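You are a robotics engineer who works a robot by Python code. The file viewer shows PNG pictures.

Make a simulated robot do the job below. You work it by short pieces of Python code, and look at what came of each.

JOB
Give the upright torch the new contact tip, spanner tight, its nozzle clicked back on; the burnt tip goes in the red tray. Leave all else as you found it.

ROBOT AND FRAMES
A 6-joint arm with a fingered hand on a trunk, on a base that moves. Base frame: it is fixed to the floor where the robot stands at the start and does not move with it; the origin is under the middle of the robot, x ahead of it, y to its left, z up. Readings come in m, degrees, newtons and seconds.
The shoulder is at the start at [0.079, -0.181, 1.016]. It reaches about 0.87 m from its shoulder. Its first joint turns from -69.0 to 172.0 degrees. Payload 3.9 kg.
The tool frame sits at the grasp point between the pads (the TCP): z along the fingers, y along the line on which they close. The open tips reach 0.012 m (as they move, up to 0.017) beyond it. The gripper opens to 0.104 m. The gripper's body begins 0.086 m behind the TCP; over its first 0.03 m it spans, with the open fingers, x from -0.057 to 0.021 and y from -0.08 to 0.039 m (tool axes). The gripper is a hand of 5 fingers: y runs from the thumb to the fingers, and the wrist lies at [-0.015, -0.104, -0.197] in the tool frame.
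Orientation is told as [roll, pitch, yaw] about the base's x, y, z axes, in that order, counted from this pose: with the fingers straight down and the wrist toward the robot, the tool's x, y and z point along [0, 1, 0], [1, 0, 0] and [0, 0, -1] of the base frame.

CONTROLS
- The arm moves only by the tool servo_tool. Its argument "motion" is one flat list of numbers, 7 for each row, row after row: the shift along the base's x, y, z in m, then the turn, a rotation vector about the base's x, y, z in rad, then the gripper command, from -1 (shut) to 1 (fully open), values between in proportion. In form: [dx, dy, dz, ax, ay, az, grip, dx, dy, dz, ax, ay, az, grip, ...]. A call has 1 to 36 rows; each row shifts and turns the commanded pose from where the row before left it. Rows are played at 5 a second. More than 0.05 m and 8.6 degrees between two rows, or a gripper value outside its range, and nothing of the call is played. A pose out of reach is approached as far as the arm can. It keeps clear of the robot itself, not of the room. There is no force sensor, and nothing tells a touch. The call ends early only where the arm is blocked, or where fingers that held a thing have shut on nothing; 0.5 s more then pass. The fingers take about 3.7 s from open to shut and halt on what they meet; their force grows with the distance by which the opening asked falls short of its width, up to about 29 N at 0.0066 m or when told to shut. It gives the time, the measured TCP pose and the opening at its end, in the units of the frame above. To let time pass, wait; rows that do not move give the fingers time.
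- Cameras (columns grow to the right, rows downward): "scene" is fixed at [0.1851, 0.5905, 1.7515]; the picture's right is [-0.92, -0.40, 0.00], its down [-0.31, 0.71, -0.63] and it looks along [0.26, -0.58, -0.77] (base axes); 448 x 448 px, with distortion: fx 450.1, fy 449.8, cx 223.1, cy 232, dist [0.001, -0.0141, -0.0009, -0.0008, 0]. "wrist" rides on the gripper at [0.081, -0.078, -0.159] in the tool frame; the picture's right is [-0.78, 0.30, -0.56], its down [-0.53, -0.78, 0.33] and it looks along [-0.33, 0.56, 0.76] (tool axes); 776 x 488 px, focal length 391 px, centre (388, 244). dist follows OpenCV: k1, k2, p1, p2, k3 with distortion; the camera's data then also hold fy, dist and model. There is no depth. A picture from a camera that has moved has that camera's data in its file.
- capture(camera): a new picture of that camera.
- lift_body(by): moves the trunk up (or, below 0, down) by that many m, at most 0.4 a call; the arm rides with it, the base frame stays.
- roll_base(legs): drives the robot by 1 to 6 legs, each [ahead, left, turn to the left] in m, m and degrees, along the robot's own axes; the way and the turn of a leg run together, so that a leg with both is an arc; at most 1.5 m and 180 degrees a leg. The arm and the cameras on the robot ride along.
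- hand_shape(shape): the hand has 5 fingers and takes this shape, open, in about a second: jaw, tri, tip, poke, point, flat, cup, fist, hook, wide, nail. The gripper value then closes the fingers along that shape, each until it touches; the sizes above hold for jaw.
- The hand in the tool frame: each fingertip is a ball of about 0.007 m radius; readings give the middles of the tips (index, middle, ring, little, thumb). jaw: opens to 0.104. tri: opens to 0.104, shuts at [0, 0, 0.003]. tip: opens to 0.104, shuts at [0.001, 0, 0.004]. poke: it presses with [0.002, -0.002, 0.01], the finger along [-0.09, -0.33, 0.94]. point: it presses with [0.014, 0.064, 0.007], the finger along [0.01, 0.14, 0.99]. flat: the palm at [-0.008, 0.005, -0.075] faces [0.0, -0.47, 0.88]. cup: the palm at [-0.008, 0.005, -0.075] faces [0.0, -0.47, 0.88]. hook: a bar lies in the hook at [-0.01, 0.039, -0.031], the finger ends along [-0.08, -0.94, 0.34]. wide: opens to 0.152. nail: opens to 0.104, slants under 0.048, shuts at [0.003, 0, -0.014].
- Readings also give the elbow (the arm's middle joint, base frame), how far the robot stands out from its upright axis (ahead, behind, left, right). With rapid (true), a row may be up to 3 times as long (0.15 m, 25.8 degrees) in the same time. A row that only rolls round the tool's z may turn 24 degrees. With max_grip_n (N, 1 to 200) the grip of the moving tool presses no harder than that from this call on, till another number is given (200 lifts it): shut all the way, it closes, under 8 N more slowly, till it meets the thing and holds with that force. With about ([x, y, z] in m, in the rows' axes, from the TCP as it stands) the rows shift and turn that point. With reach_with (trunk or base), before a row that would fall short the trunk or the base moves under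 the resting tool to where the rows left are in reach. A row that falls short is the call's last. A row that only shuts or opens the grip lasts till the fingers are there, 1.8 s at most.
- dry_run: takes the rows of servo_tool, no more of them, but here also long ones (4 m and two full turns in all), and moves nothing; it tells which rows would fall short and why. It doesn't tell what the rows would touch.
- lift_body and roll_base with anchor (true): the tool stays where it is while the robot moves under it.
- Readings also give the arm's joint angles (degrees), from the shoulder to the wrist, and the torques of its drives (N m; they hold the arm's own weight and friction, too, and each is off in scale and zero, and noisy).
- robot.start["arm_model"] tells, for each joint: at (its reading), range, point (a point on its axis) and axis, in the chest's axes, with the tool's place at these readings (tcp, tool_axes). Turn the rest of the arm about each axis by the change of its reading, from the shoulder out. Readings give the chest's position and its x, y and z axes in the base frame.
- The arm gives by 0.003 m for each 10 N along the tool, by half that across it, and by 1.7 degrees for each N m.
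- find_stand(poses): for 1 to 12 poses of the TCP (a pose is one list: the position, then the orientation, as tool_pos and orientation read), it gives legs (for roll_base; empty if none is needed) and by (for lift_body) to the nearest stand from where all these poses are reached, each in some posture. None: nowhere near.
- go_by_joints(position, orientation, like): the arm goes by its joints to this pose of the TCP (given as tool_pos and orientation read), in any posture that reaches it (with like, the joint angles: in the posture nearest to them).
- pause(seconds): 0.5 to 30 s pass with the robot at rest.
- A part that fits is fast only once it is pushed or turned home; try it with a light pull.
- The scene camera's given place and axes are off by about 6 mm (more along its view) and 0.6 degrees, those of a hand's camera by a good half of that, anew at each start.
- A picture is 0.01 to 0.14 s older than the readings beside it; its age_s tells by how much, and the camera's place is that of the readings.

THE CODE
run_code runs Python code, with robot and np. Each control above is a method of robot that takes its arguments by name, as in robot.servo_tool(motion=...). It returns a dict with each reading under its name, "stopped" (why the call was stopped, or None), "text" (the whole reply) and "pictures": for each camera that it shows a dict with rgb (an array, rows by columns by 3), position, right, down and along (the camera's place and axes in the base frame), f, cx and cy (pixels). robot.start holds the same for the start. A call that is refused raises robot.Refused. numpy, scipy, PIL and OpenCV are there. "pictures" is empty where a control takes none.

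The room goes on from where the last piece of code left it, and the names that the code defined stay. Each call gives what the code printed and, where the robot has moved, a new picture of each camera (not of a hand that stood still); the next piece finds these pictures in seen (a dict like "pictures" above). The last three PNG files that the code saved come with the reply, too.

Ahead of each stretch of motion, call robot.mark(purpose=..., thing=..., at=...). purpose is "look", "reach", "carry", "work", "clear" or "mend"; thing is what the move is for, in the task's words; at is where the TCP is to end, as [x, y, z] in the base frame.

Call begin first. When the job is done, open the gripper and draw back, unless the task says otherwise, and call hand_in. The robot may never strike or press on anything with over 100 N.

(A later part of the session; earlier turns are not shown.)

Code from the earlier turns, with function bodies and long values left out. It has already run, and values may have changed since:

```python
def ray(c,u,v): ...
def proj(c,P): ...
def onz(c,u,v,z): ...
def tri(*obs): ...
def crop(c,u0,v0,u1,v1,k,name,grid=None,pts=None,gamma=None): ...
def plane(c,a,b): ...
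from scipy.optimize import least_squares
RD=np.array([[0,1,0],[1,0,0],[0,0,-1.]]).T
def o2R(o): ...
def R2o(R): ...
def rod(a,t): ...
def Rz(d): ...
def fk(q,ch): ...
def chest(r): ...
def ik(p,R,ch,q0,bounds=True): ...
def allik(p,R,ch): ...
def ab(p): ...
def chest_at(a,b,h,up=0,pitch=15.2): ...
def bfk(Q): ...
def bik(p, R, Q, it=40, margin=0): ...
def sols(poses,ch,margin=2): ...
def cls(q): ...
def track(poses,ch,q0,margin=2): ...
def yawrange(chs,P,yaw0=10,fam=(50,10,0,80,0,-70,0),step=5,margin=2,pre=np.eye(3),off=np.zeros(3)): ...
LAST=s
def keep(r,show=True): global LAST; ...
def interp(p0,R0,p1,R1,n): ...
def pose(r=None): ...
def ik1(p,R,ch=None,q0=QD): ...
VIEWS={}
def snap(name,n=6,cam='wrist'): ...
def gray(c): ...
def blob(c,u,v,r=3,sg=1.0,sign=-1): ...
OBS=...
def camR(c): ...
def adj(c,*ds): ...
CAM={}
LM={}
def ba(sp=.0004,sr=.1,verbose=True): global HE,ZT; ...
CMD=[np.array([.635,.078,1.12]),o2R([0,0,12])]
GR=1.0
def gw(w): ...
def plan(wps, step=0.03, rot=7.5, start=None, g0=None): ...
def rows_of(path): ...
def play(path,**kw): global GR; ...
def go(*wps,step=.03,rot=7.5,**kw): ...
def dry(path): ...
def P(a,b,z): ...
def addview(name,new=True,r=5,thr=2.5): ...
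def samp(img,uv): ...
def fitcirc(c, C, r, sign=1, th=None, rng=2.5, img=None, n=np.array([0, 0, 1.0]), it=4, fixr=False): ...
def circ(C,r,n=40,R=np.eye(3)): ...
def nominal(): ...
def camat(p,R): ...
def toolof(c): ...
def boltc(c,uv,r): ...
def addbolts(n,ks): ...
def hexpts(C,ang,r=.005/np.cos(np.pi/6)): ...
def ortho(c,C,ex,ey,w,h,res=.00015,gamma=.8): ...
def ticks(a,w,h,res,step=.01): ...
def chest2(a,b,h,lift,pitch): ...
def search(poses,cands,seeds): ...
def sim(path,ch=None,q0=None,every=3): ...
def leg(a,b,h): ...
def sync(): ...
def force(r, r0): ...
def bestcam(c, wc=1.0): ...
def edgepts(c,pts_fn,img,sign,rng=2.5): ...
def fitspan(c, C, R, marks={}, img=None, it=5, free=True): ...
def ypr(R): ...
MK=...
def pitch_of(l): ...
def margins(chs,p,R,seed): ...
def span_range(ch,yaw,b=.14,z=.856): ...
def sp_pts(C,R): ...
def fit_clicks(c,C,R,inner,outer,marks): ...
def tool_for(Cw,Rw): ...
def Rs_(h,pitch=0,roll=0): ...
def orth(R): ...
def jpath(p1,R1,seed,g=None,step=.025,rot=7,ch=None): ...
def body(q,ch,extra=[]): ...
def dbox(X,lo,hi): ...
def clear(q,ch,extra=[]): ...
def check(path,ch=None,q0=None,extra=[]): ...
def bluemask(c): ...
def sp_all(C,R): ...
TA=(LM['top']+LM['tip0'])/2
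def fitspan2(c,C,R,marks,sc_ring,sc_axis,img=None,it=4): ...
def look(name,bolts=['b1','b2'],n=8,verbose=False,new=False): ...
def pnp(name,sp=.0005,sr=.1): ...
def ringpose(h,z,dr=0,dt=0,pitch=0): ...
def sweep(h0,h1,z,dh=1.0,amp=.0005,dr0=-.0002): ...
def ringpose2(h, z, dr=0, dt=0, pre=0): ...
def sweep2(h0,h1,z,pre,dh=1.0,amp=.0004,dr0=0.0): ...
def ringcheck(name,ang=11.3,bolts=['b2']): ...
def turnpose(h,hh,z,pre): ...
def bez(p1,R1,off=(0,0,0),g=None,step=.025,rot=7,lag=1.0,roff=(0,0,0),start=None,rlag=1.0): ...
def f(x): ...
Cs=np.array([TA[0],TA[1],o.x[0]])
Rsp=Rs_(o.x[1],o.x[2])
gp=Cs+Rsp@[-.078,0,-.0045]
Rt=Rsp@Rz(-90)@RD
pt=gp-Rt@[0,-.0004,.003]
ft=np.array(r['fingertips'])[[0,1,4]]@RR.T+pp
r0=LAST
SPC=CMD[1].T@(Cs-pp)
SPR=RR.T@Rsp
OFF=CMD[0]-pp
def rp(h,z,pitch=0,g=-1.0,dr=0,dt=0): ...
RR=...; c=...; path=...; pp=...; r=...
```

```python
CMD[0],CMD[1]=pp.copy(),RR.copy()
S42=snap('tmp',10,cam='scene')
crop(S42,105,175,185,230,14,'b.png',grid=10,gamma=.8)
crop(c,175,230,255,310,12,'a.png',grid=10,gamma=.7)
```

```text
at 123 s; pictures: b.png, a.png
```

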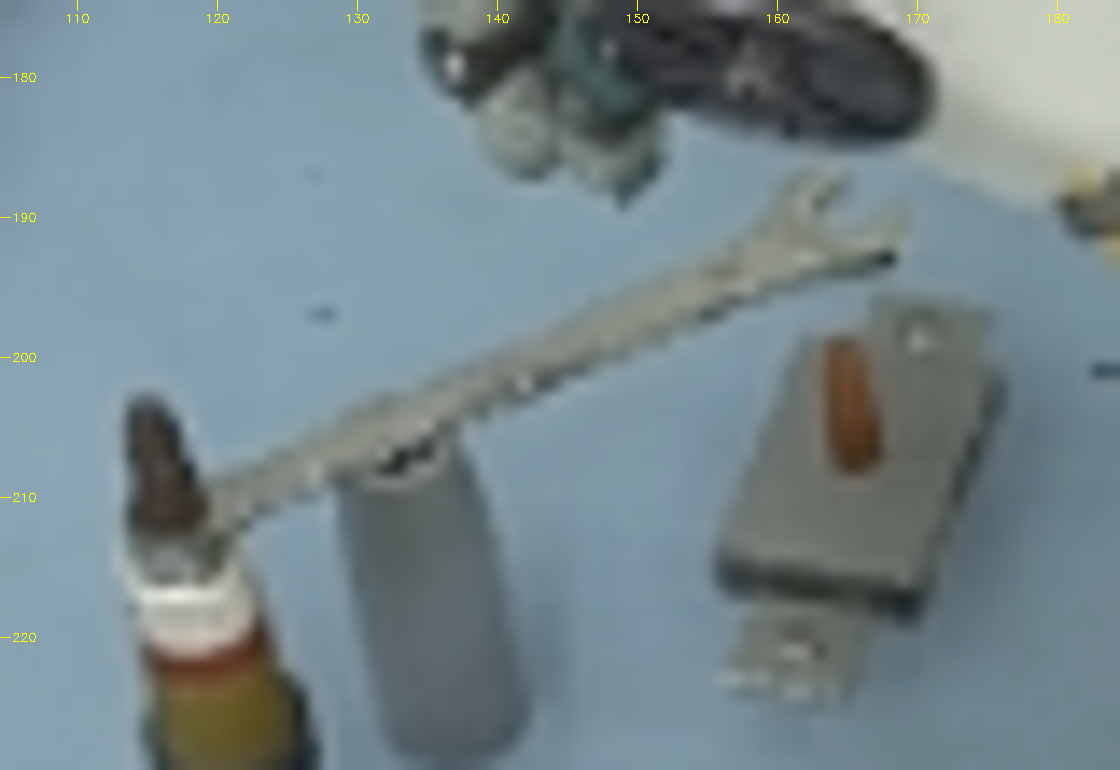

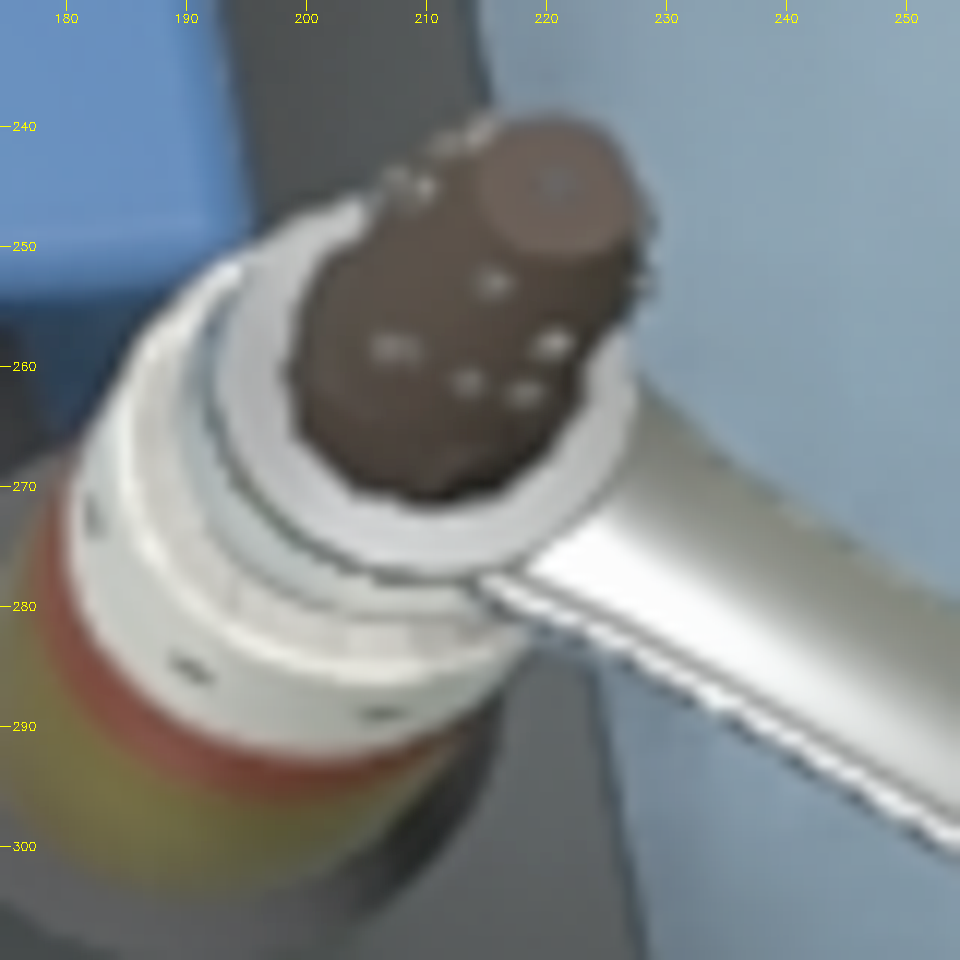

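```python
def hangfit(c,ring,G,ten,tip,scpts,x0,tipP=None):
    tipP=LM['tip0'] if tipP is None else tipP
    def f(x):
        C=np.array([TA[0],TA[1],x[0]]);R=Rs_(x[1],x[2]);cs=CAM['S']
        a=proj(cs,C+R@[0,0,-.004]);b=proj(cs,C+R@[-.12,0,-.004]);n=np.array([a[1]-b[1],b[0]-a[0]]);n/=np.linalg.norm(n)
        return np.r_[proj(c,C)-ring+x[3:5],proj(c,C+R@MK['G'])-G+x[3:5],proj(c,C+R@MK['ten'])-ten+x[3:5],proj(c,tipP)-tip+x[3:5],(np.array(scpts)-a)@n]
    o=least_squares(f,[*x0,0,0],x_scale=[.001,1,1,1,1]);print(o.x,o.fun.round(2));return np.array([TA[0],TA[1],o.x[0]]),Rs_(o.x[1],o.x[2])
Cs,Rsp=hangfit(c,[210,261.3],[279.5,305],[361.5,356],[220.8,244.7],[[124,208.7],[140,202.1],[150,197.8],[164,191.3]],[1.03,62,-3])
gp=Cs+Rsp@[-.05,0,-.0043];print(gp,RR.T@(gp-pp))
```

```text
[ 1.0303 61.1407 -4.4638  1.3763 -0.4819] [ 0.32 -0.22 -0.65 -0.26  0.27  0.02  0.07  0.46 -0.51 -0.03  0.11 -0.14]
[0.6261 0.036  1.0221] [ 0.0304 -0.0015  0.0463]
at 123 s; pictures: none, as the robot has not moved
```

```python
gp=Cs+Rsp@[-.047,0,-.0043];Rt=Rsp@Rz(-90)@RD;pt=gp-Rt@[0,-.0008,.0028]+[0,0,.0006]
robot.mark(purpose='mend',thing='spanner',at=[float(x) for x in pt])
path=plan([(pt+[0,0,.022],Rt,gw(.02),.008),(pt,Rt,gw(.02),.007)]);check(path)
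r=play(path);r0=r
c,pp,RR=look('W43');print('grip point in tool',RR.T@(gp-pp))
ft=np.array(r['fingertips'])[[0,1,4]]@RR.T+pp
crop(c,230,200,450,410,5,'a.png',grid=10,gamma=.7,pts=proj(c,np.r_[ft,sp_all(Cs,Rsp)]))
```

```text
rows 9 ik 0.0002 margin [ 90.  43.  42. 158.  13. 124.] {'torch': 0.021, 'block': 0.11, 'noz': 0.116, 'tray': 0.247, 'table': 0.164, 'wall': 0.336, 'board': 0.245}
stopped: None | t 125.7 pos [0.6276, 0.0374, 1.0258] ori [4.2, 0.0, -28.5] w 0.0202 q [24.4, 19.3, 0.0, 98.0, -7.1, -95.0, 47.8]
   off cmd mm [-0.6 -0.7  0. ] deg [-0.23  0.13  0.36]
W43 6 res 0.31 tool-cmd [-0.1  1.2  0.7]
grip point in tool [-0.0011 -0.0002  0.004 ]
at 126 s; pictures: scene, wrist, a.png
```

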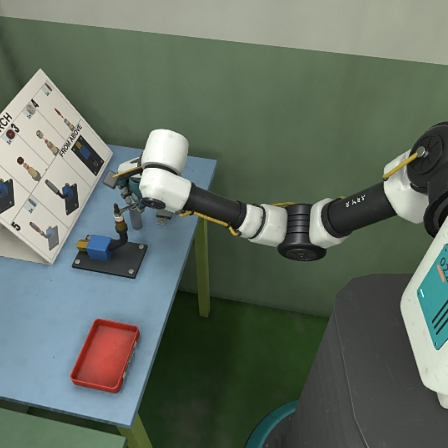

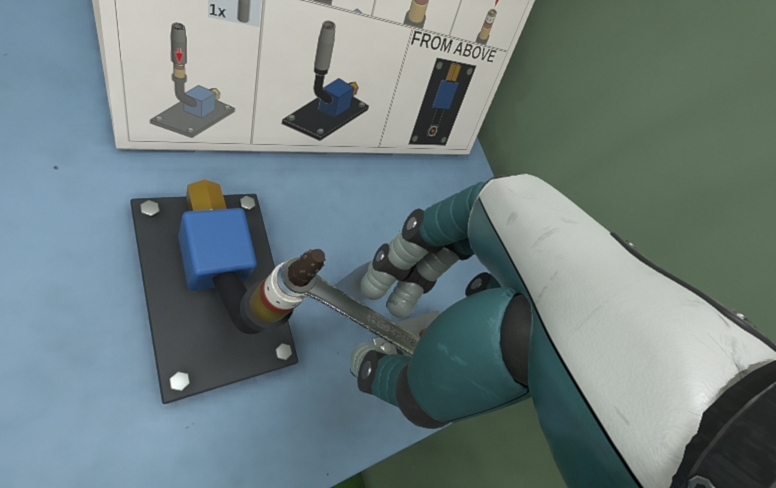

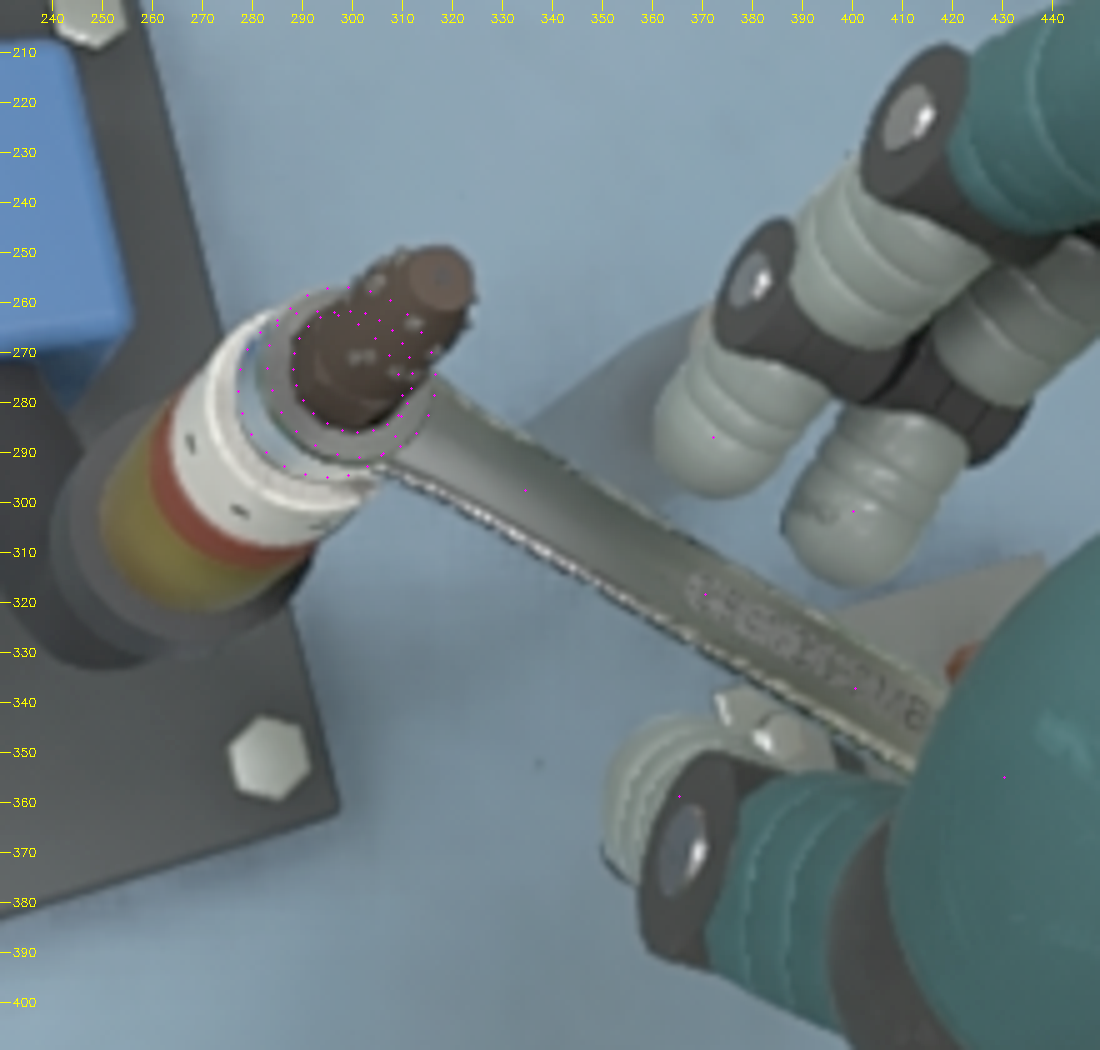

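```python
p_=CMD[0]+[0,0,-.0012]
r=play([(p_,CMD[1],GR),(p_,CMD[1],-1.0),(p_,CMD[1],-1.0)],max_grip_n=16);print(r['fingertips'],force(r,r0))
SPC=CMD[1].T@(Cs-CMD[0]);SPR=CMD[1].T@Rsp;OFF=np.zeros(3);h=ypr(Rsp)[0]
robot.mark(purpose='carry',thing='spanner',at=[float(x) for x in P(.6,.19,.88)])
r=play([rp(h,1.0308,-3),rp(h,1.0318,-1.8)]+[rp(h,z,-1.5) for z in np.linspace(1.0333,1.041,5)]);print(r['fingertips'],force(r,r0))
c,pp,RR=look('W44');crop(c,230,200,450,410,5,'a.png',grid=10,gamma=.7,pts=proj(c,sp_all(pp+RR@SPC,RR@SPR)))
```

```text
stopped: None | t 128.1 pos [0.627, 0.0385, 1.0243] ori [4.2, -0.1, -28.7] w 0.0038 q [24.3, 19.1, 0.0, 98.0, -7.4, -95.0, 47.9]
   off cmd mm [-1.2  0.4 -0.3] deg [-0.28  0.04  0.16]
[[0.0091, 0.0066, 0.0027], [-0.0091, 0.0035, 0.0012], [-0.0248, -0.0059, -0.0646], [-0.0369, -0.0068, -0.0698], [0.0008, -0.0027, -0.0002]] [ 1.7 -2.6 -5.8]
stopped: None | t 129.9 pos [0.6273, 0.039, 1.0305] ori [1.4, 0.5, -29.0] w 0.001 q [26.5, 17.5, 0.0, 96.9, -10.6, -97.9, 45.2]
   off cmd mm [-0.7  1.1 -7.2] deg [ 0.15  0.49 -0.1 ]
[[0.009, 0.0095, 0.005], [-0.0096, 0.0044, 0.0031], [-0.0253, -0.0038, -0.0658], [-0.0369, -0.0051, -0.0713], [-0.0001, -0.0036, 0.001]] [ -1.   -2.5 -23.1]
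W44 8 res 0.28 tool-cmd [-0.2  1.8 -7.2]
at 130 s; pictures: scene, wrist, a.png
```

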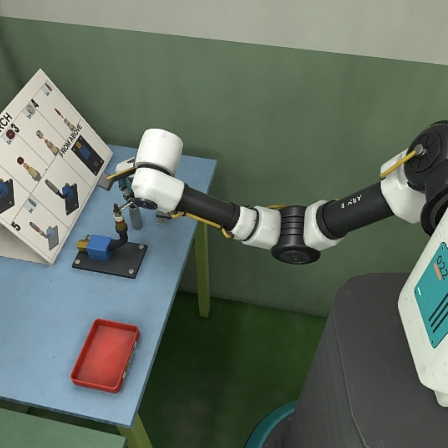

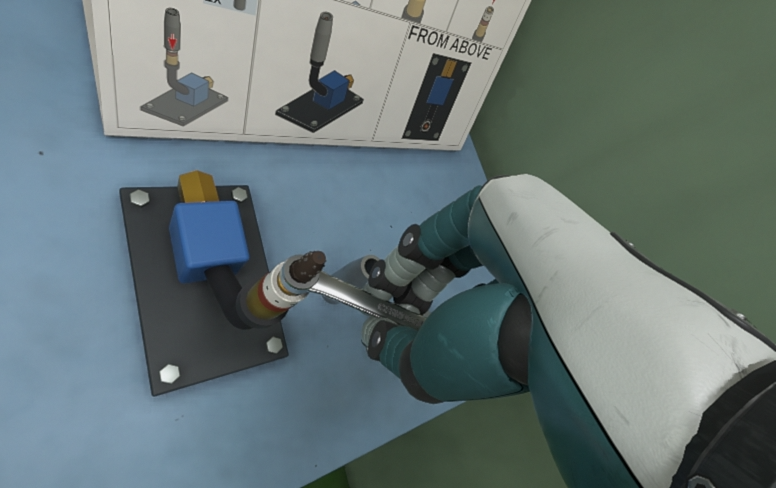

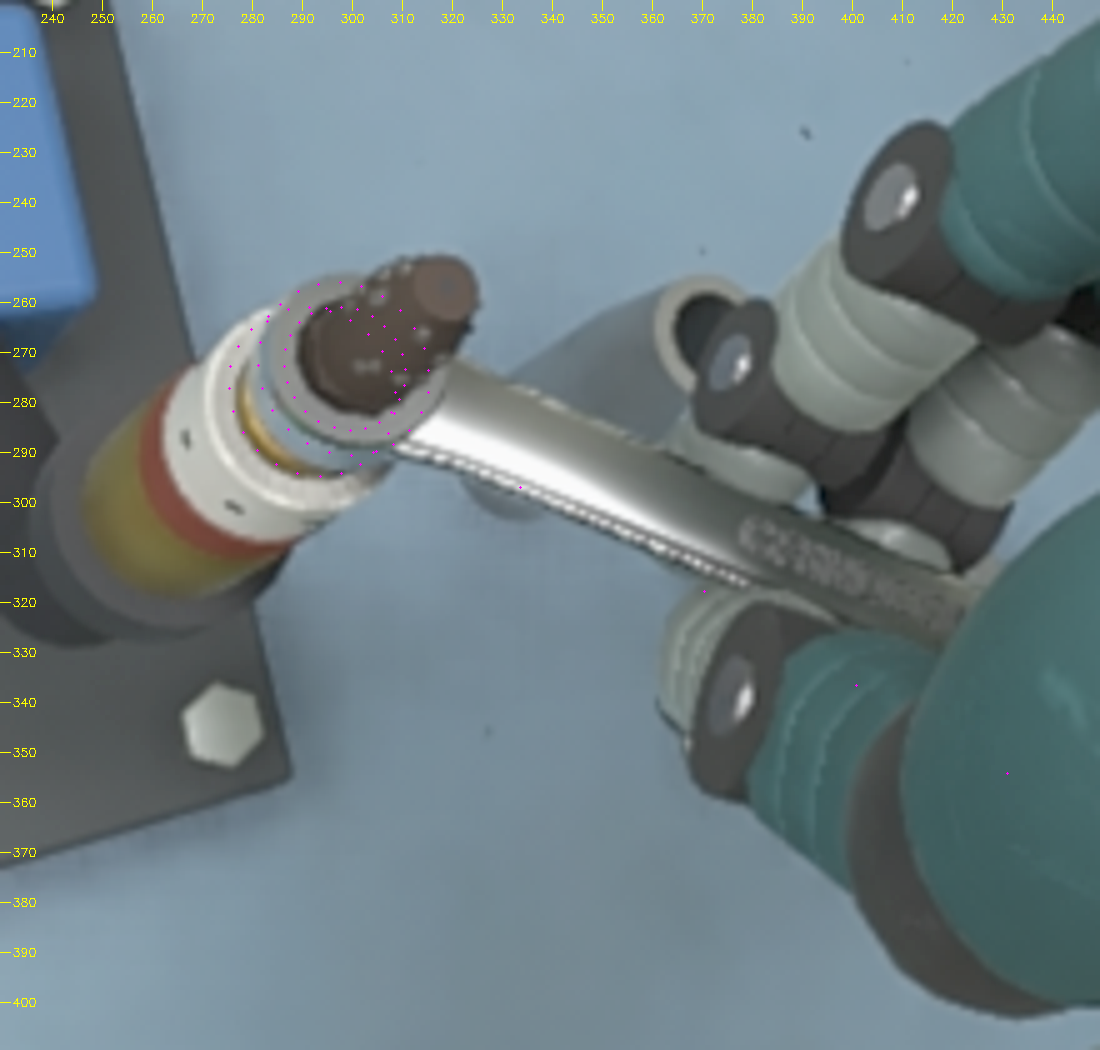

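```python
robot.mark(purpose='mend',thing='spanner',at=[float(x) for x in pt])
r=play(plan([(pt+[0,0,-.0006],Rt,gw(.02),.004)])+[(pt+[0,0,-.0006],Rt,gw(.02))],max_grip_n=8);print(r['fingertips'],force(r,r0))
c,pp,RR=look('W45');S45=snap('tmp',10,cam='scene')
crop(c,230,200,450,410,5,'a.png',grid=10,gamma=.7,pts=proj(c,sp_all(Cs,Rsp)));print(RR.T@(gp-pp))
```

```text
stopped: None | t 131.9 pos [0.6277, 0.0377, 1.0252] ori [4.0, 0.0, -28.9] w 0.0203 q [24.5, 19.1, 0.0, 97.8, -7.6, -95.3, 47.9]
   off cmd mm [-0.5 -0.4  0. ] deg [-0.41  0.22 -0.04]
[[0.0091, 0.0169, 0.0038], [-0.0096, 0.0173, 0.0047], [-0.0258, -0.0072, -0.0558], [-0.0372, -0.0086, -0.0626], [0.0006, -0.0184, 0.003]] [-0.  -0.2  0.1]
W45 6 res 0.35 tool-cmd [-0.8  0.9  0.9]
[-0.0004  0.0003  0.0037]
at 132 s; pictures: scene, wrist, a.png
```

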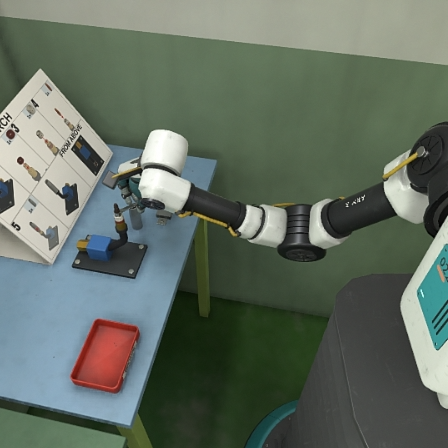

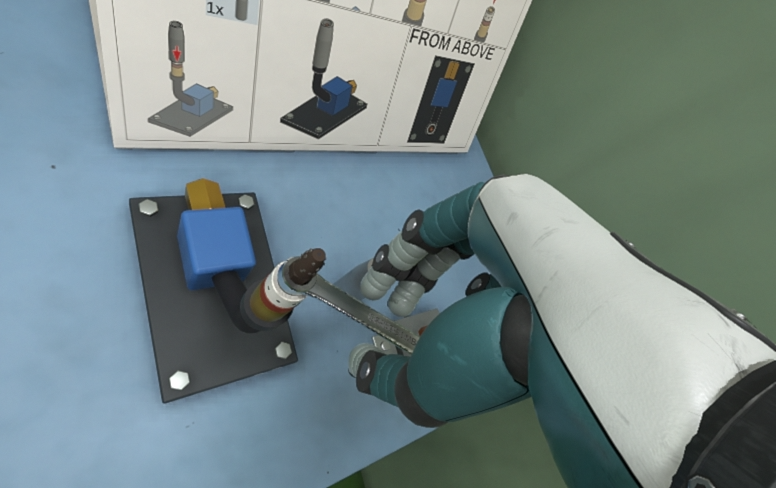

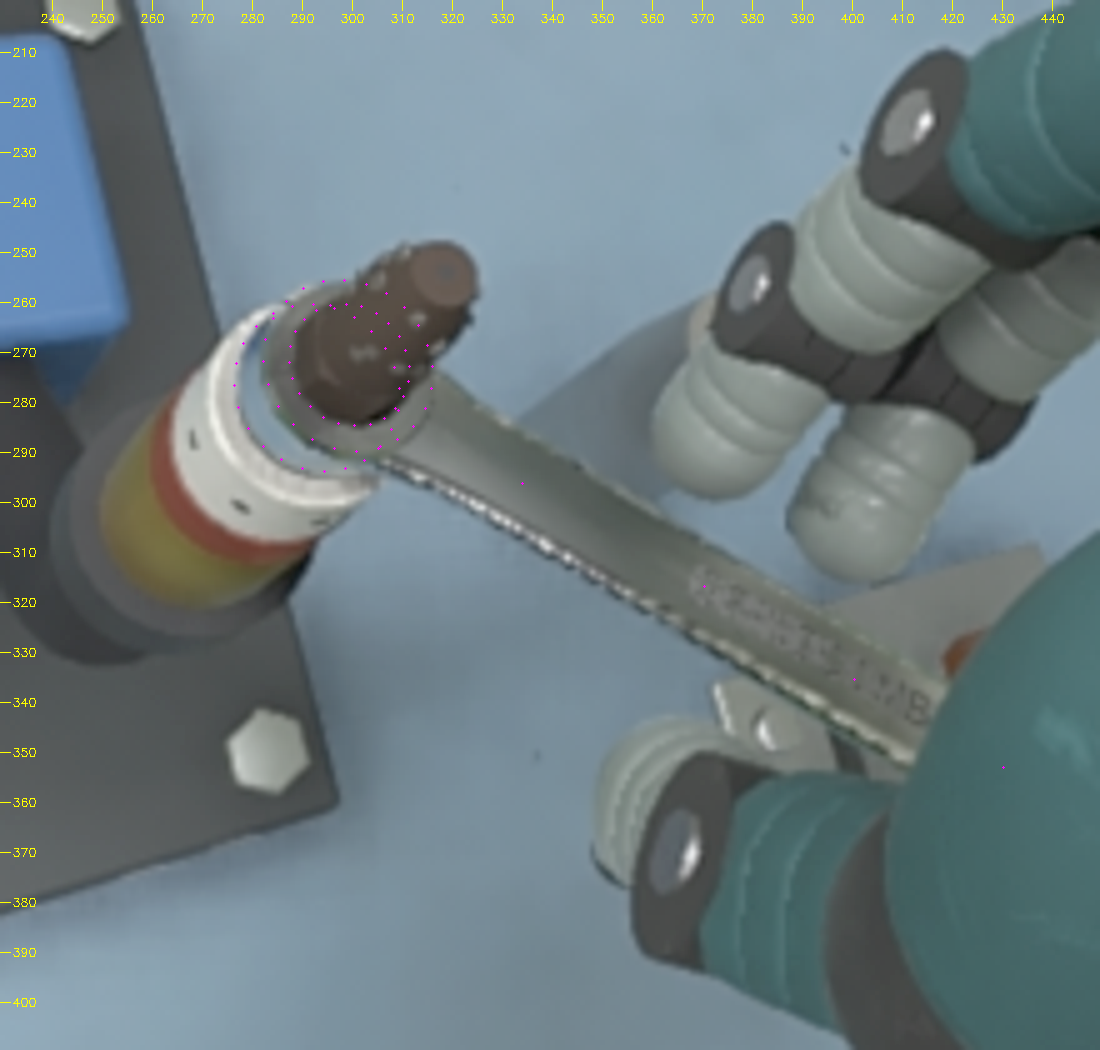

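```python
r0=LAST;p_=CMD[0].copy()
r=play([(p_,CMD[1],-1.0),(p_,CMD[1],-1.0)],max_grip_n=7.5);print(r['fingertips'],force(r,r0))
c,pp,RR=look('W46')
crop(c,230,200,450,410,5,'a.png',grid=10,gamma=.7,pts=proj(c,sp_all(Cs,Rsp)));print(RR.T@(gp-pp))
```

```text
stopped: None | t 133.6 pos [0.6278, 0.0378, 1.0252] ori [4.0, 0.0, -28.9] w 0.0044 q [24.5, 19.1, 0.0, 97.8, -7.6, -95.3, 48.0]
   off cmd mm [-0.4 -0.3  0. ] deg [-0.41  0.22 -0.04]
[[0.0096, 0.0104, 0.0049], [-0.009, 0.0108, 0.0041], [-0.0237, -0.0079, -0.0619], [-0.0361, -0.0086, -0.0678], [-0.0002, -0.0112, 0.0033]] [ 1.  -0.5 -0.6]
W46 7 res 0.4 tool-cmd [-0.6  0.6  0.5]
[-0.0003 -0.      0.0033]
at 134 s; pictures: scene, wrist, a.png
```

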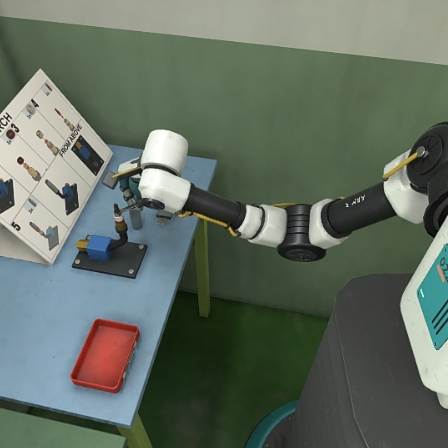

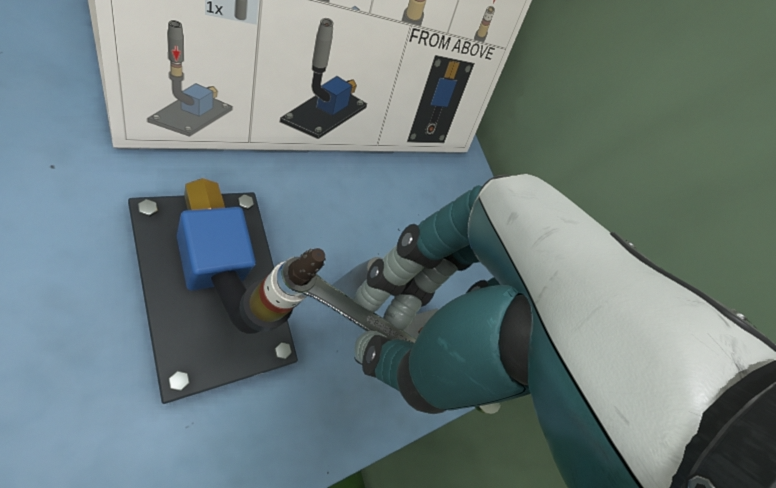

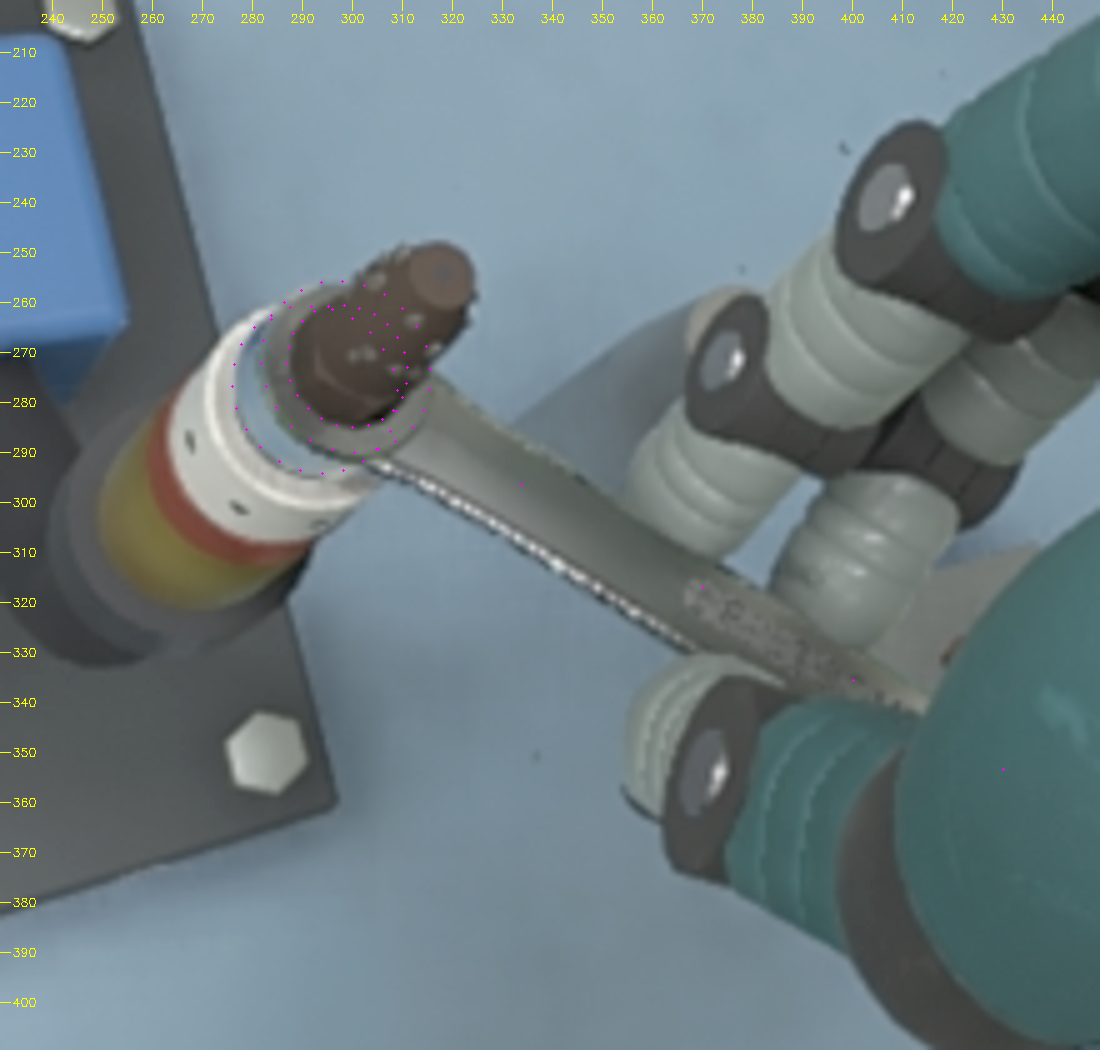

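```python
SPC=RR.T@(Cs-pp);SPR=CMD[1].T@Rsp;OFF=CMD[0]+CMD[1]@SPC-Cs;print(OFF)
robot.mark(purpose='carry',thing='spanner',at=[float(x) for x in P(.6,.19,.88)])
r=play([rp(h,1.0312,-3.8),rp(h,1.0322,-3.2),rp(h,1.0333,-2.7),rp(h,1.0344,-2.5),rp(h,1.0355,-2.5)]);print(r['fingertips'],force(r,r0))
c,pp,RR=look('W47');print(pp+RR@SPC);crop(c,250,230,420,370,6,'a.png',grid=10,gamma=.7,pts=proj(c,sp_all(pp+RR@SPC,RR@SPR)))
```

```text
[ 0.0005 -0.0006 -0.0003]
stopped: None | t 135.0 pos [0.6283, 0.0376, 1.0305] ori [2.3, 0.0, -29.0] w 0.0051 q [26.1, 18.2, 0.0, 96.9, -9.6, -96.8, 46.2]
   off cmd mm [ 0.2 -0.4 -1.4] deg [-0.18  0.1  -0.1 ]
[[0.0096, 0.0104, 0.0049], [-0.009, 0.0108, 0.0041], [-0.0246, -0.004, -0.0643], [-0.0368, -0.005, -0.0707], [-0.0002, -0.0112, 0.0033]] [ 2.  -0.9 -2.2]
W47 8 res 0.28 tool-cmd [ 0.4  1.  -0.2]
[0.6511 0.0797 1.0348]
at 135 s; pictures: scene, wrist, a.png
```

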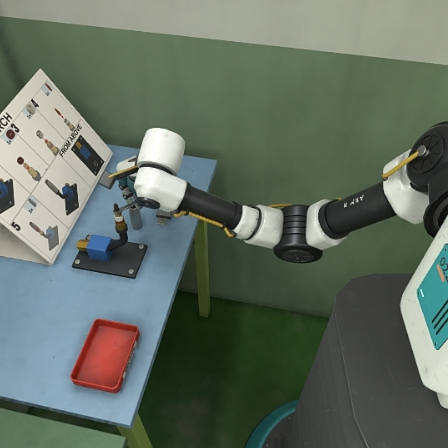

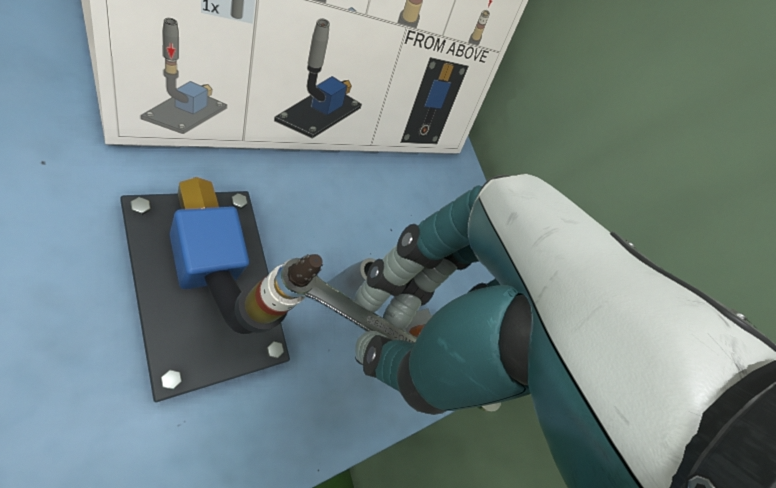

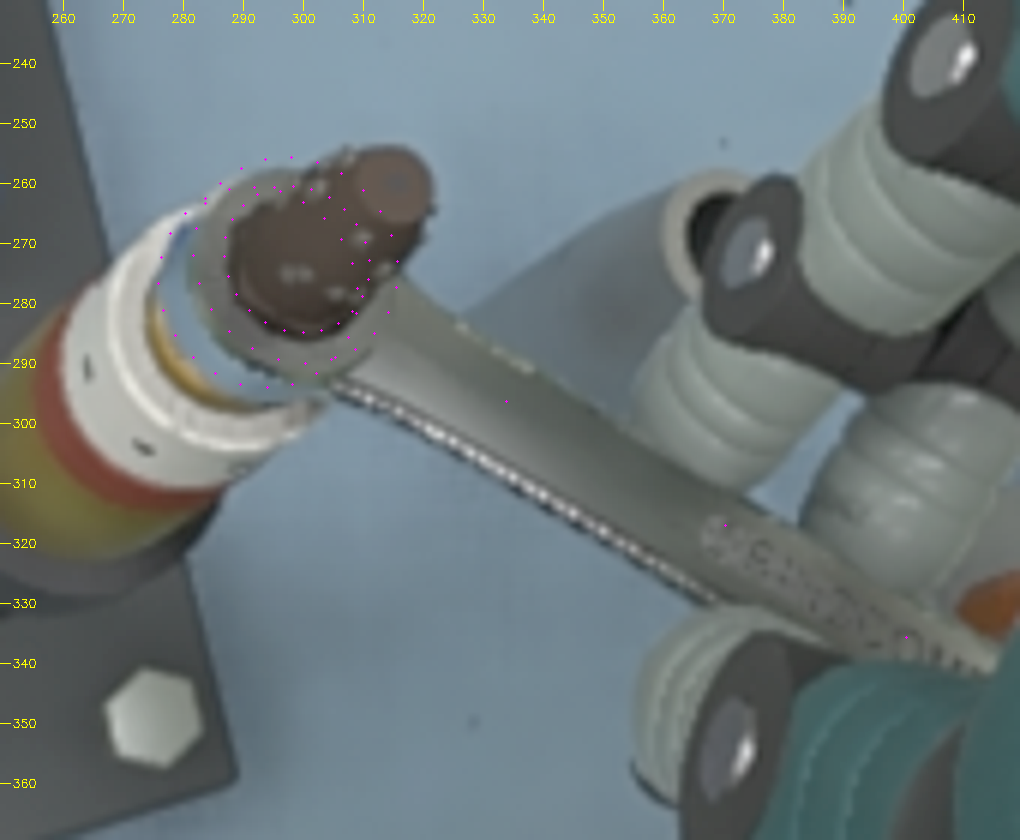

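```python
OFF=OFF+[-.0007,0,0]
r=play([rp(h,z,-2.2) for z in np.linspace(1.0367,1.0465,8)]);print(r['fingertips'],force(r,r0))
c,pp,RR=look('W48');print(pp+RR@SPC);crop(c,250,230,420,370,6,'a.png',grid=10,gamma=.7,pts=proj(c,sp_all(pp+RR@SPC,RR@SPR)))
```

```text
stopped: None | t 136.8 pos [0.6278, 0.0386, 1.0426] ori [2.3, -0.1, -29.1] w 0.0052 q [27.2, 18.4, 0.0, 97.7, -9.4, -98.4, 45.6]
   off cmd mm [ 0.4  0.7 -0.6] deg [ 0.04 -0.14 -0.2 ]
[[0.0096, 0.0104, 0.0049], [-0.009, 0.0108, 0.0041], [-0.0246, -0.004, -0.0643], [-0.0368, -0.005, -0.0707], [-0.0002, -0.0112, 0.0033]] [ 1.4 -0.5 -1.2]
W48 7 res 0.23 tool-cmd [ 0.7  1.1 -0.1]
[0.6507 0.0798 1.0462]
at 137 s; pictures: scene, wrist, a.png
```

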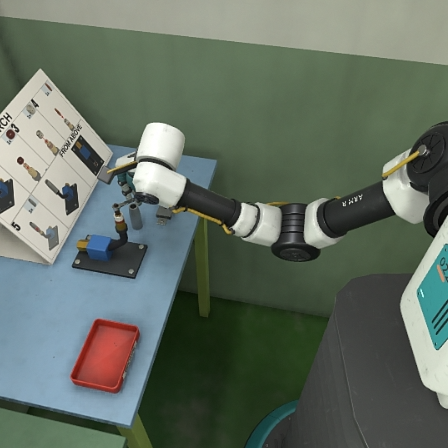

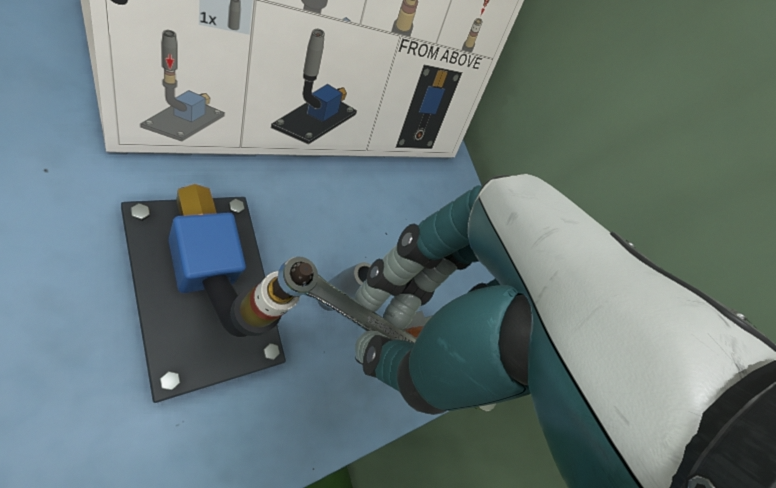

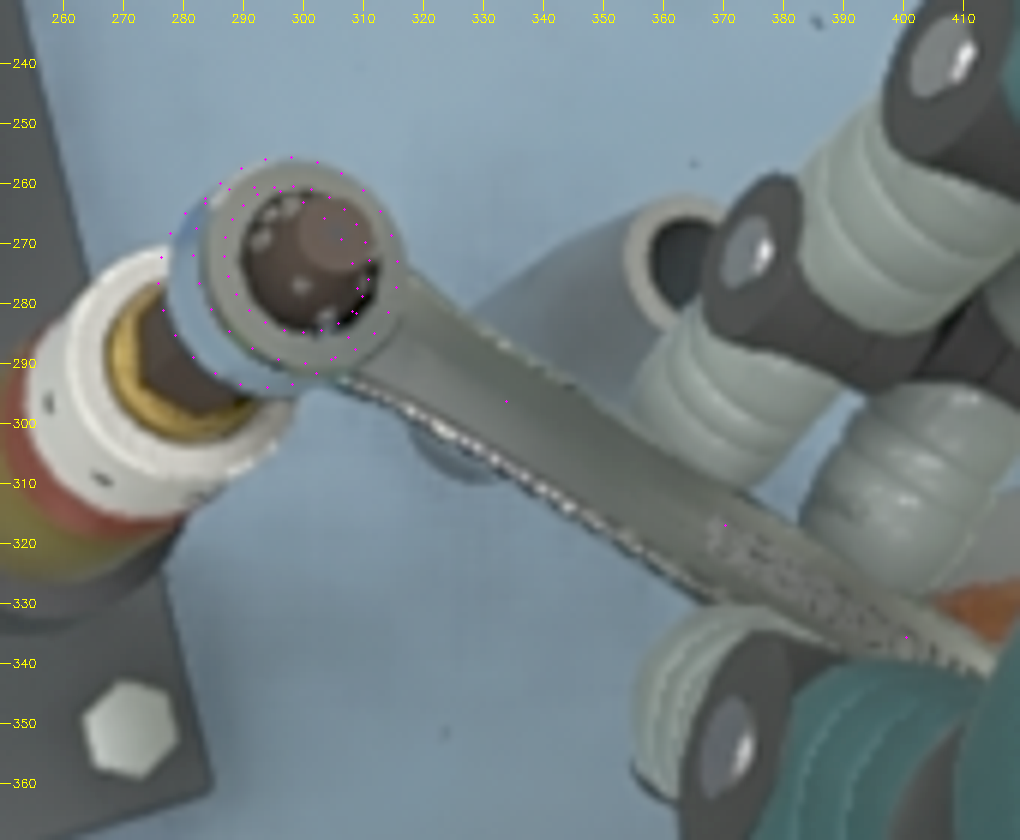

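```python
def spx(): return [(SPC+SPR@[x,0,-.004],r) for x,r in [(0,.009),(-.03,.006),(-.09,.007),(-.12,.012)]]
hR=100;CR=P(.617,.236,ZT+.0025+.0075+.0015);pR,RR_=tool_for(CR+[0,0,.03],Rs_(hR,10))
path=[rp(h,z,-2) for z in [1.049,1.053,1.058,1.065,1.074]]
path+=bez(pR,RR_,P(-.01,.01,.05),start=path[-1][:2],step=.024)
check(path[4:],extra=spx(),q0=LAST['joint angles']);dry(path)
```

```text
rows 20 ik 0.0 margin [ 90.   3.  44. 124.  13. 128.] {'torch': 0.001, 'block': 0.129, 'noz': 0.154, 'tray': 0.001, 'table': 0.027, 'wall': 0.357, 'board': 0.241}
would fall short: row 17, 18, 19, 20, 21, 22, 23, 24 (row 17: the arm would meet the robot's body; short by 0.005 m and 1.0 degrees; another posture of the arm reaches the last pose; with reach_with the robot looks for a place from which the rows are in reach)
fingertips at the last pose, as now bent (base frame): [[0.571, 0.324, 0.892], [0.574, 0.306, 0.896], [0.561, 0.3, 0.967], [0.561, 0.29, 0.975], [0.551, 0.311, 0.896]]
at 137 s; pictures: scene, wrist
```

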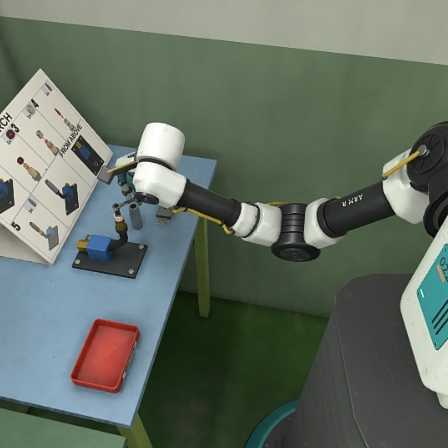

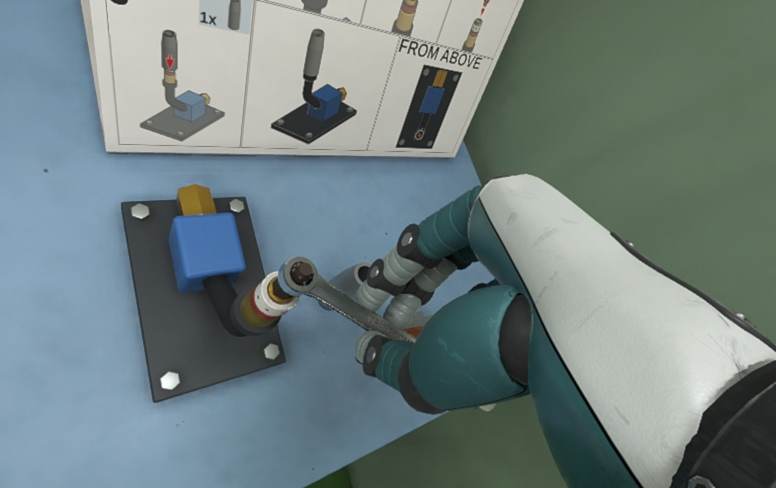

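```python
sim(path[10:],every=1,q0=[25,0,0,90,-20,-90,30])
def dry1(p,R):
    mid=(P(.58,.03,1.0),o2R([0,0,25]),-1)
    t=robot.dry_run(motion=rows_of([mid,(np.array(p),R,-1)]))['text'];return t.split('\n')[0][:130]
for hR,a,b in [(112,.606,.23),(125,.595,.222),(135,.588,.214)]:
    for pit in [12,4]:
        p_,R_=tool_for(P(a,b,.861),Rs_(hR,pit));print(hR,pit,ik1(p_,R_,None,[30,0,0,70,0,-60,0])[0],dry1(p_,R_))
for y in [45,70]:
    p_,R_=P(.635,.215,.89),o2R([0,0,y]);print(y,ik1(p_,R_,None,[30,0,0,70,0,-60,0])[0],dry1(p_,R_))
```

```text
0 [ 30.   2. 100. -23. -99.  29.] 0.0 el [0.27 0.05 1.06]
1 [ 30.  -1.  99. -25. -98.  27.] 0.0 el [0.27 0.07 1.06]
2 [ 29.  -3.  99. -27. -96.  26.] 0.0 el [0.26 0.08 1.06]
3 [ 29.  -6.  98. -29. -94.  24.] 0.0 el [0.25 0.1  1.06]
4 [ 28.  -8.  97. -30. -92.  23.] 0.0 el [0.25 0.11 1.06]
5 [ 27. -10.  95. -32. -90.  22.] 0.0 el [0.24 0.12 1.06]
6 [ 27. -12.  93. -33. -87.  21.] 0.0 el [0.23 0.13 1.06]
7 [ 26. -14.  92. -34. -84.  20.] 0.0 el [0.23 0.14 1.06]
8 [ 25. -15.  89. -35. -82.  19.] 0.0 el [0.22 0.14 1.06]
9 [ 25. -17.  87. -36. -79.  19.] 0.0 el [0.22 0.15 1.06]
10 [ 24. -18.  84. -37. -75.  19.] 0.0 el [0.21 0.16 1.06]
11 [ 24. -19.  80. -38. -72.  19.] 0.0 el [0.21 0.16 1.06]
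12 [ 24. -19.  76. -39. -69.  19.] 0.0 el [0.21 0.16 1.06]
13 [ 24. -20.  72. -40. -65.  20.] 0.0 el [0.21 0.17 1.06]
112 12 [ 21.7 -17.4   0.   72.2 -32.4 -59.1   7.1] would fall short: row 2 (row 2: the arm would meet the robot's body; short by 0.088 m and 5.0 degrees; the last pose is in reach w
112 4 [ 21.2 -14.4   0.   75.  -21.  -60.    5.9] would fall short: row 2 (row 2: the arm would meet the robot's body; short by 0.064 m and 2.0 degrees; no clear posture reaches th
125 12 [ 20.3 -14.8   0.   77.6 -19.4 -59.8 -10.8] would fall short: row 2 (row 2: the arm would meet the robot's body; short by 0.064 m and 5.0 degrees; no clear posture reaches th
125 4 [ 21.  -11.1   0.   78.4  -8.1 -62.3 -10.5] would fall short: row 2 (row 2: the arm would meet the robot's body; short by 0.022 m and 1.0 degrees; no clear posture reaches th
135 12 [ 20.1 -12.1   0.   80.4  -8.9 -62.  -23.5] would fall short: row 2 (row 2: the arm would meet the robot's body; short by 0.035 m and 4.0 degrees; no clear posture reaches th
135 4 [ 21.6  -8.1   0.   79.5   1.8 -65.  -22.1] every row is in reach
45 [ 28.5 -10.4   0.   73.7   2.4 -67.1 -19.2] every row is in reach
70 [ 34.1  -5.    0.   68.   21.5 -75.2 -44.8] every row is in reach
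at 137 s; pictures: scene, wrist
```

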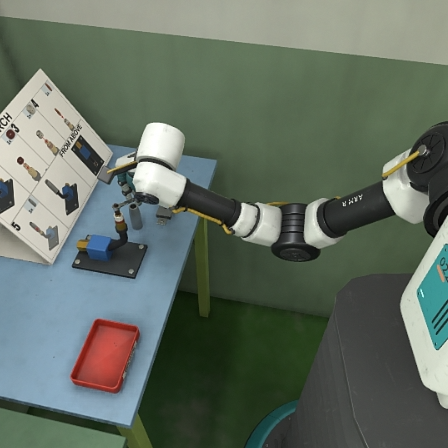

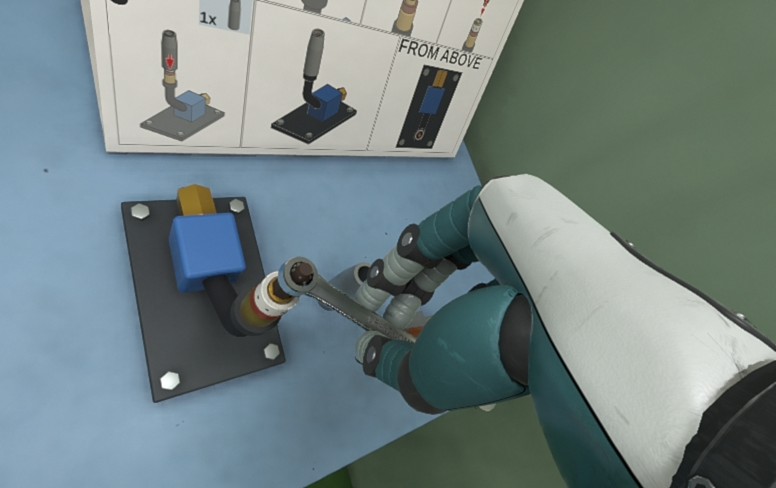

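```python
hR=102;CR=P(.603,.142,.884);pR,RR_=tool_for(CR+[0,0,.018],Rs_(hR,-12))
path=[rp(h,z,-2) for z in [1.049,1.053,1.058,1.065,1.074,1.084]]
path+=bez(pR,RR_,P(-.03,.012,.055),start=path[-1][:2],step=.024)
check(path[5:],extra=spx());d=robot.dry_run(motion=rows_of(path))['text'];print(d)
print([round(clear(q,chest(LAST),spx())['torch'],3) for q,e in track([(a,b) for a,b,_ in path],chest(LAST),LAST['joint angles'])])
print(dry1(*tool_for(CR,Rs_(hR,-12))))
```

```text
rows 20 ik 0.0 margin [ 80.  25.  32. 155.  10. 129.] {'torch': 0.011, 'block': 0.078, 'noz': 0.163, 'tray': 0.01, 'table': 0.01, 'wall': 0.357, 'board': 0.201}
every row is in reach
fingertips at the last pose, as now bent (base frame): [[0.577, 0.232, 0.889], [0.581, 0.214, 0.886], [0.573, 0.182, 0.95], [0.575, 0.169, 0.954], [0.558, 0.218, 0.889]]
[-0.019, -0.019, -0.015, -0.008, 0.001, 0.011, 0.016, 0.025, 0.035, 0.034, 0.031, 0.029, 0.028, 0.029, 0.032, 0.036, 0.04, 0.042, 0.046, 0.05, 0.054, 0.059, 0.064, 0.069, 0.075]
every row is in reach
at 137 s; pictures: scene, wrist
```

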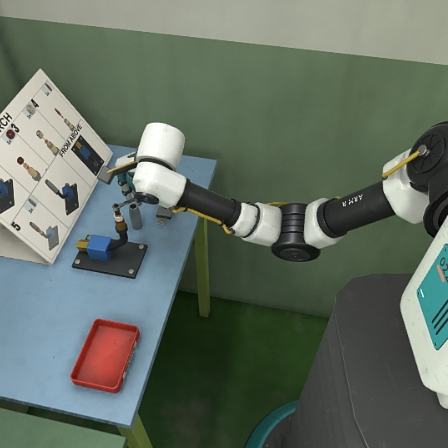

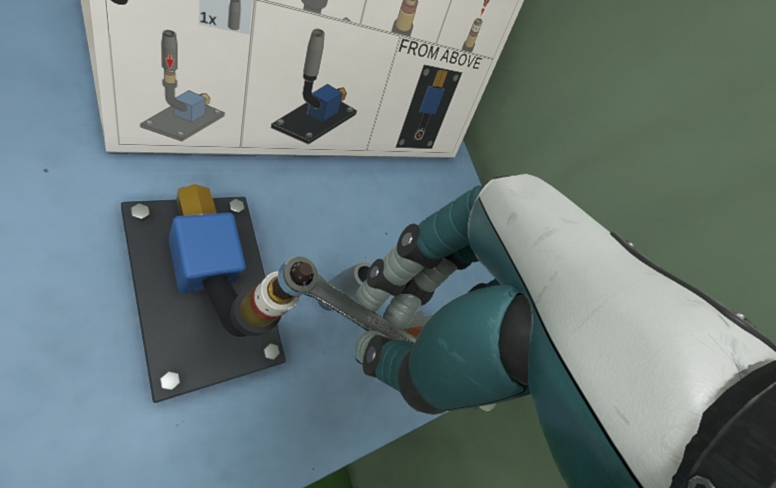

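```python
robot.mark(purpose='carry',thing='spanner',at=[float(x) for x in pR-[0,0,.018]])
r=play(path[:5]);print(r['fingertips'],force(r,r0))
c=snap('tmp',2);d=np.abs(c['flt']-VIEWS['W48']['flt'])[295:320,325:365].mean();print(d)
crop(c,250,230,420,370,6,'b.png',grid=10,gamma=.7)
if not r['stopped'] and r['width']>.003 and d<15:
    r=play(path[5:]);print(r['fingertips'])
    c,pp,RR=look('W49',[]);print(pp+RR@SPC);crop(c,230,200,450,410,5,'a.png',grid=10,gamma=.7,pts=proj(c,sp_all(pp+RR@SPC,RR@SPR)))
```

```text
stopped: stopped in row 5: the held thing left the tool; the commanded pose is now the measured one | t 138.4 pos [0.6278, 0.0381, 1.0703] ori [1.8, -0.1, -28.9] w 0.0 q [30.1, 18.8, 0.0, 98.9, -9.3, -102.4, 43.6]
time: 138.4
tool_pos: [0.6278, 0.0381, 1.0703]
orientation: [1.8, -0.1, -28.9]
width: 0.0
shape: tri
fingertips: [[0.0097, 0.0038, 0.0034], [-0.0081, 0.0054, 0.0036], [-0.0254, -0.0077, -0.0563], [-0.0358, -0.0091, -0.0618], [-0.0005, -0.0049, 0.003]]
joint angles: [30.1, 18.8, 0.0, 98.9, -9.3, -102.4, 43.6]
joint torques: [14.6, 5.81, -0.05, 5.46, -1.06, 0.59, -0.01]
elbow: [0.285, 0.0181, 1.0816]
joints allow a turn about the tool's z of: [40.0, -130.0]
trunk travel left (down, up): [-0.438, 0.02]
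robot x, y, heading: [-0.0096, 0.2021, 24.1]
stands out: [0.553, 0.307, 0.292, 0.468]
chest position: [-0.0335, 0.1881, 1.3349]
chest axes: [[0.9136, 0.4065, -0.0026], [-0.4065, 0.9136, 0.0029], [0.0035, -0.0016, 1.0]]
stopped in row 5: the held thing left the tool; the commanded pose is now the measured one
   off cmd mm [ 0.4  0.2 -0.5] deg [-0.22  0.01 -0.  ]
[[0.0097, 0.0038, 0.0034], [-0.0081, 0.0054, 0.0036], [-0.0254, -0.0077, -0.0563], [-0.0358, -0.0091, -0.0618], [-0.0005, -0.0049, 0.003]] [ 0.2 -0.2 -0.3]
22.910833333333333
at 139 s; pictures: scene, wrist, b.png
```

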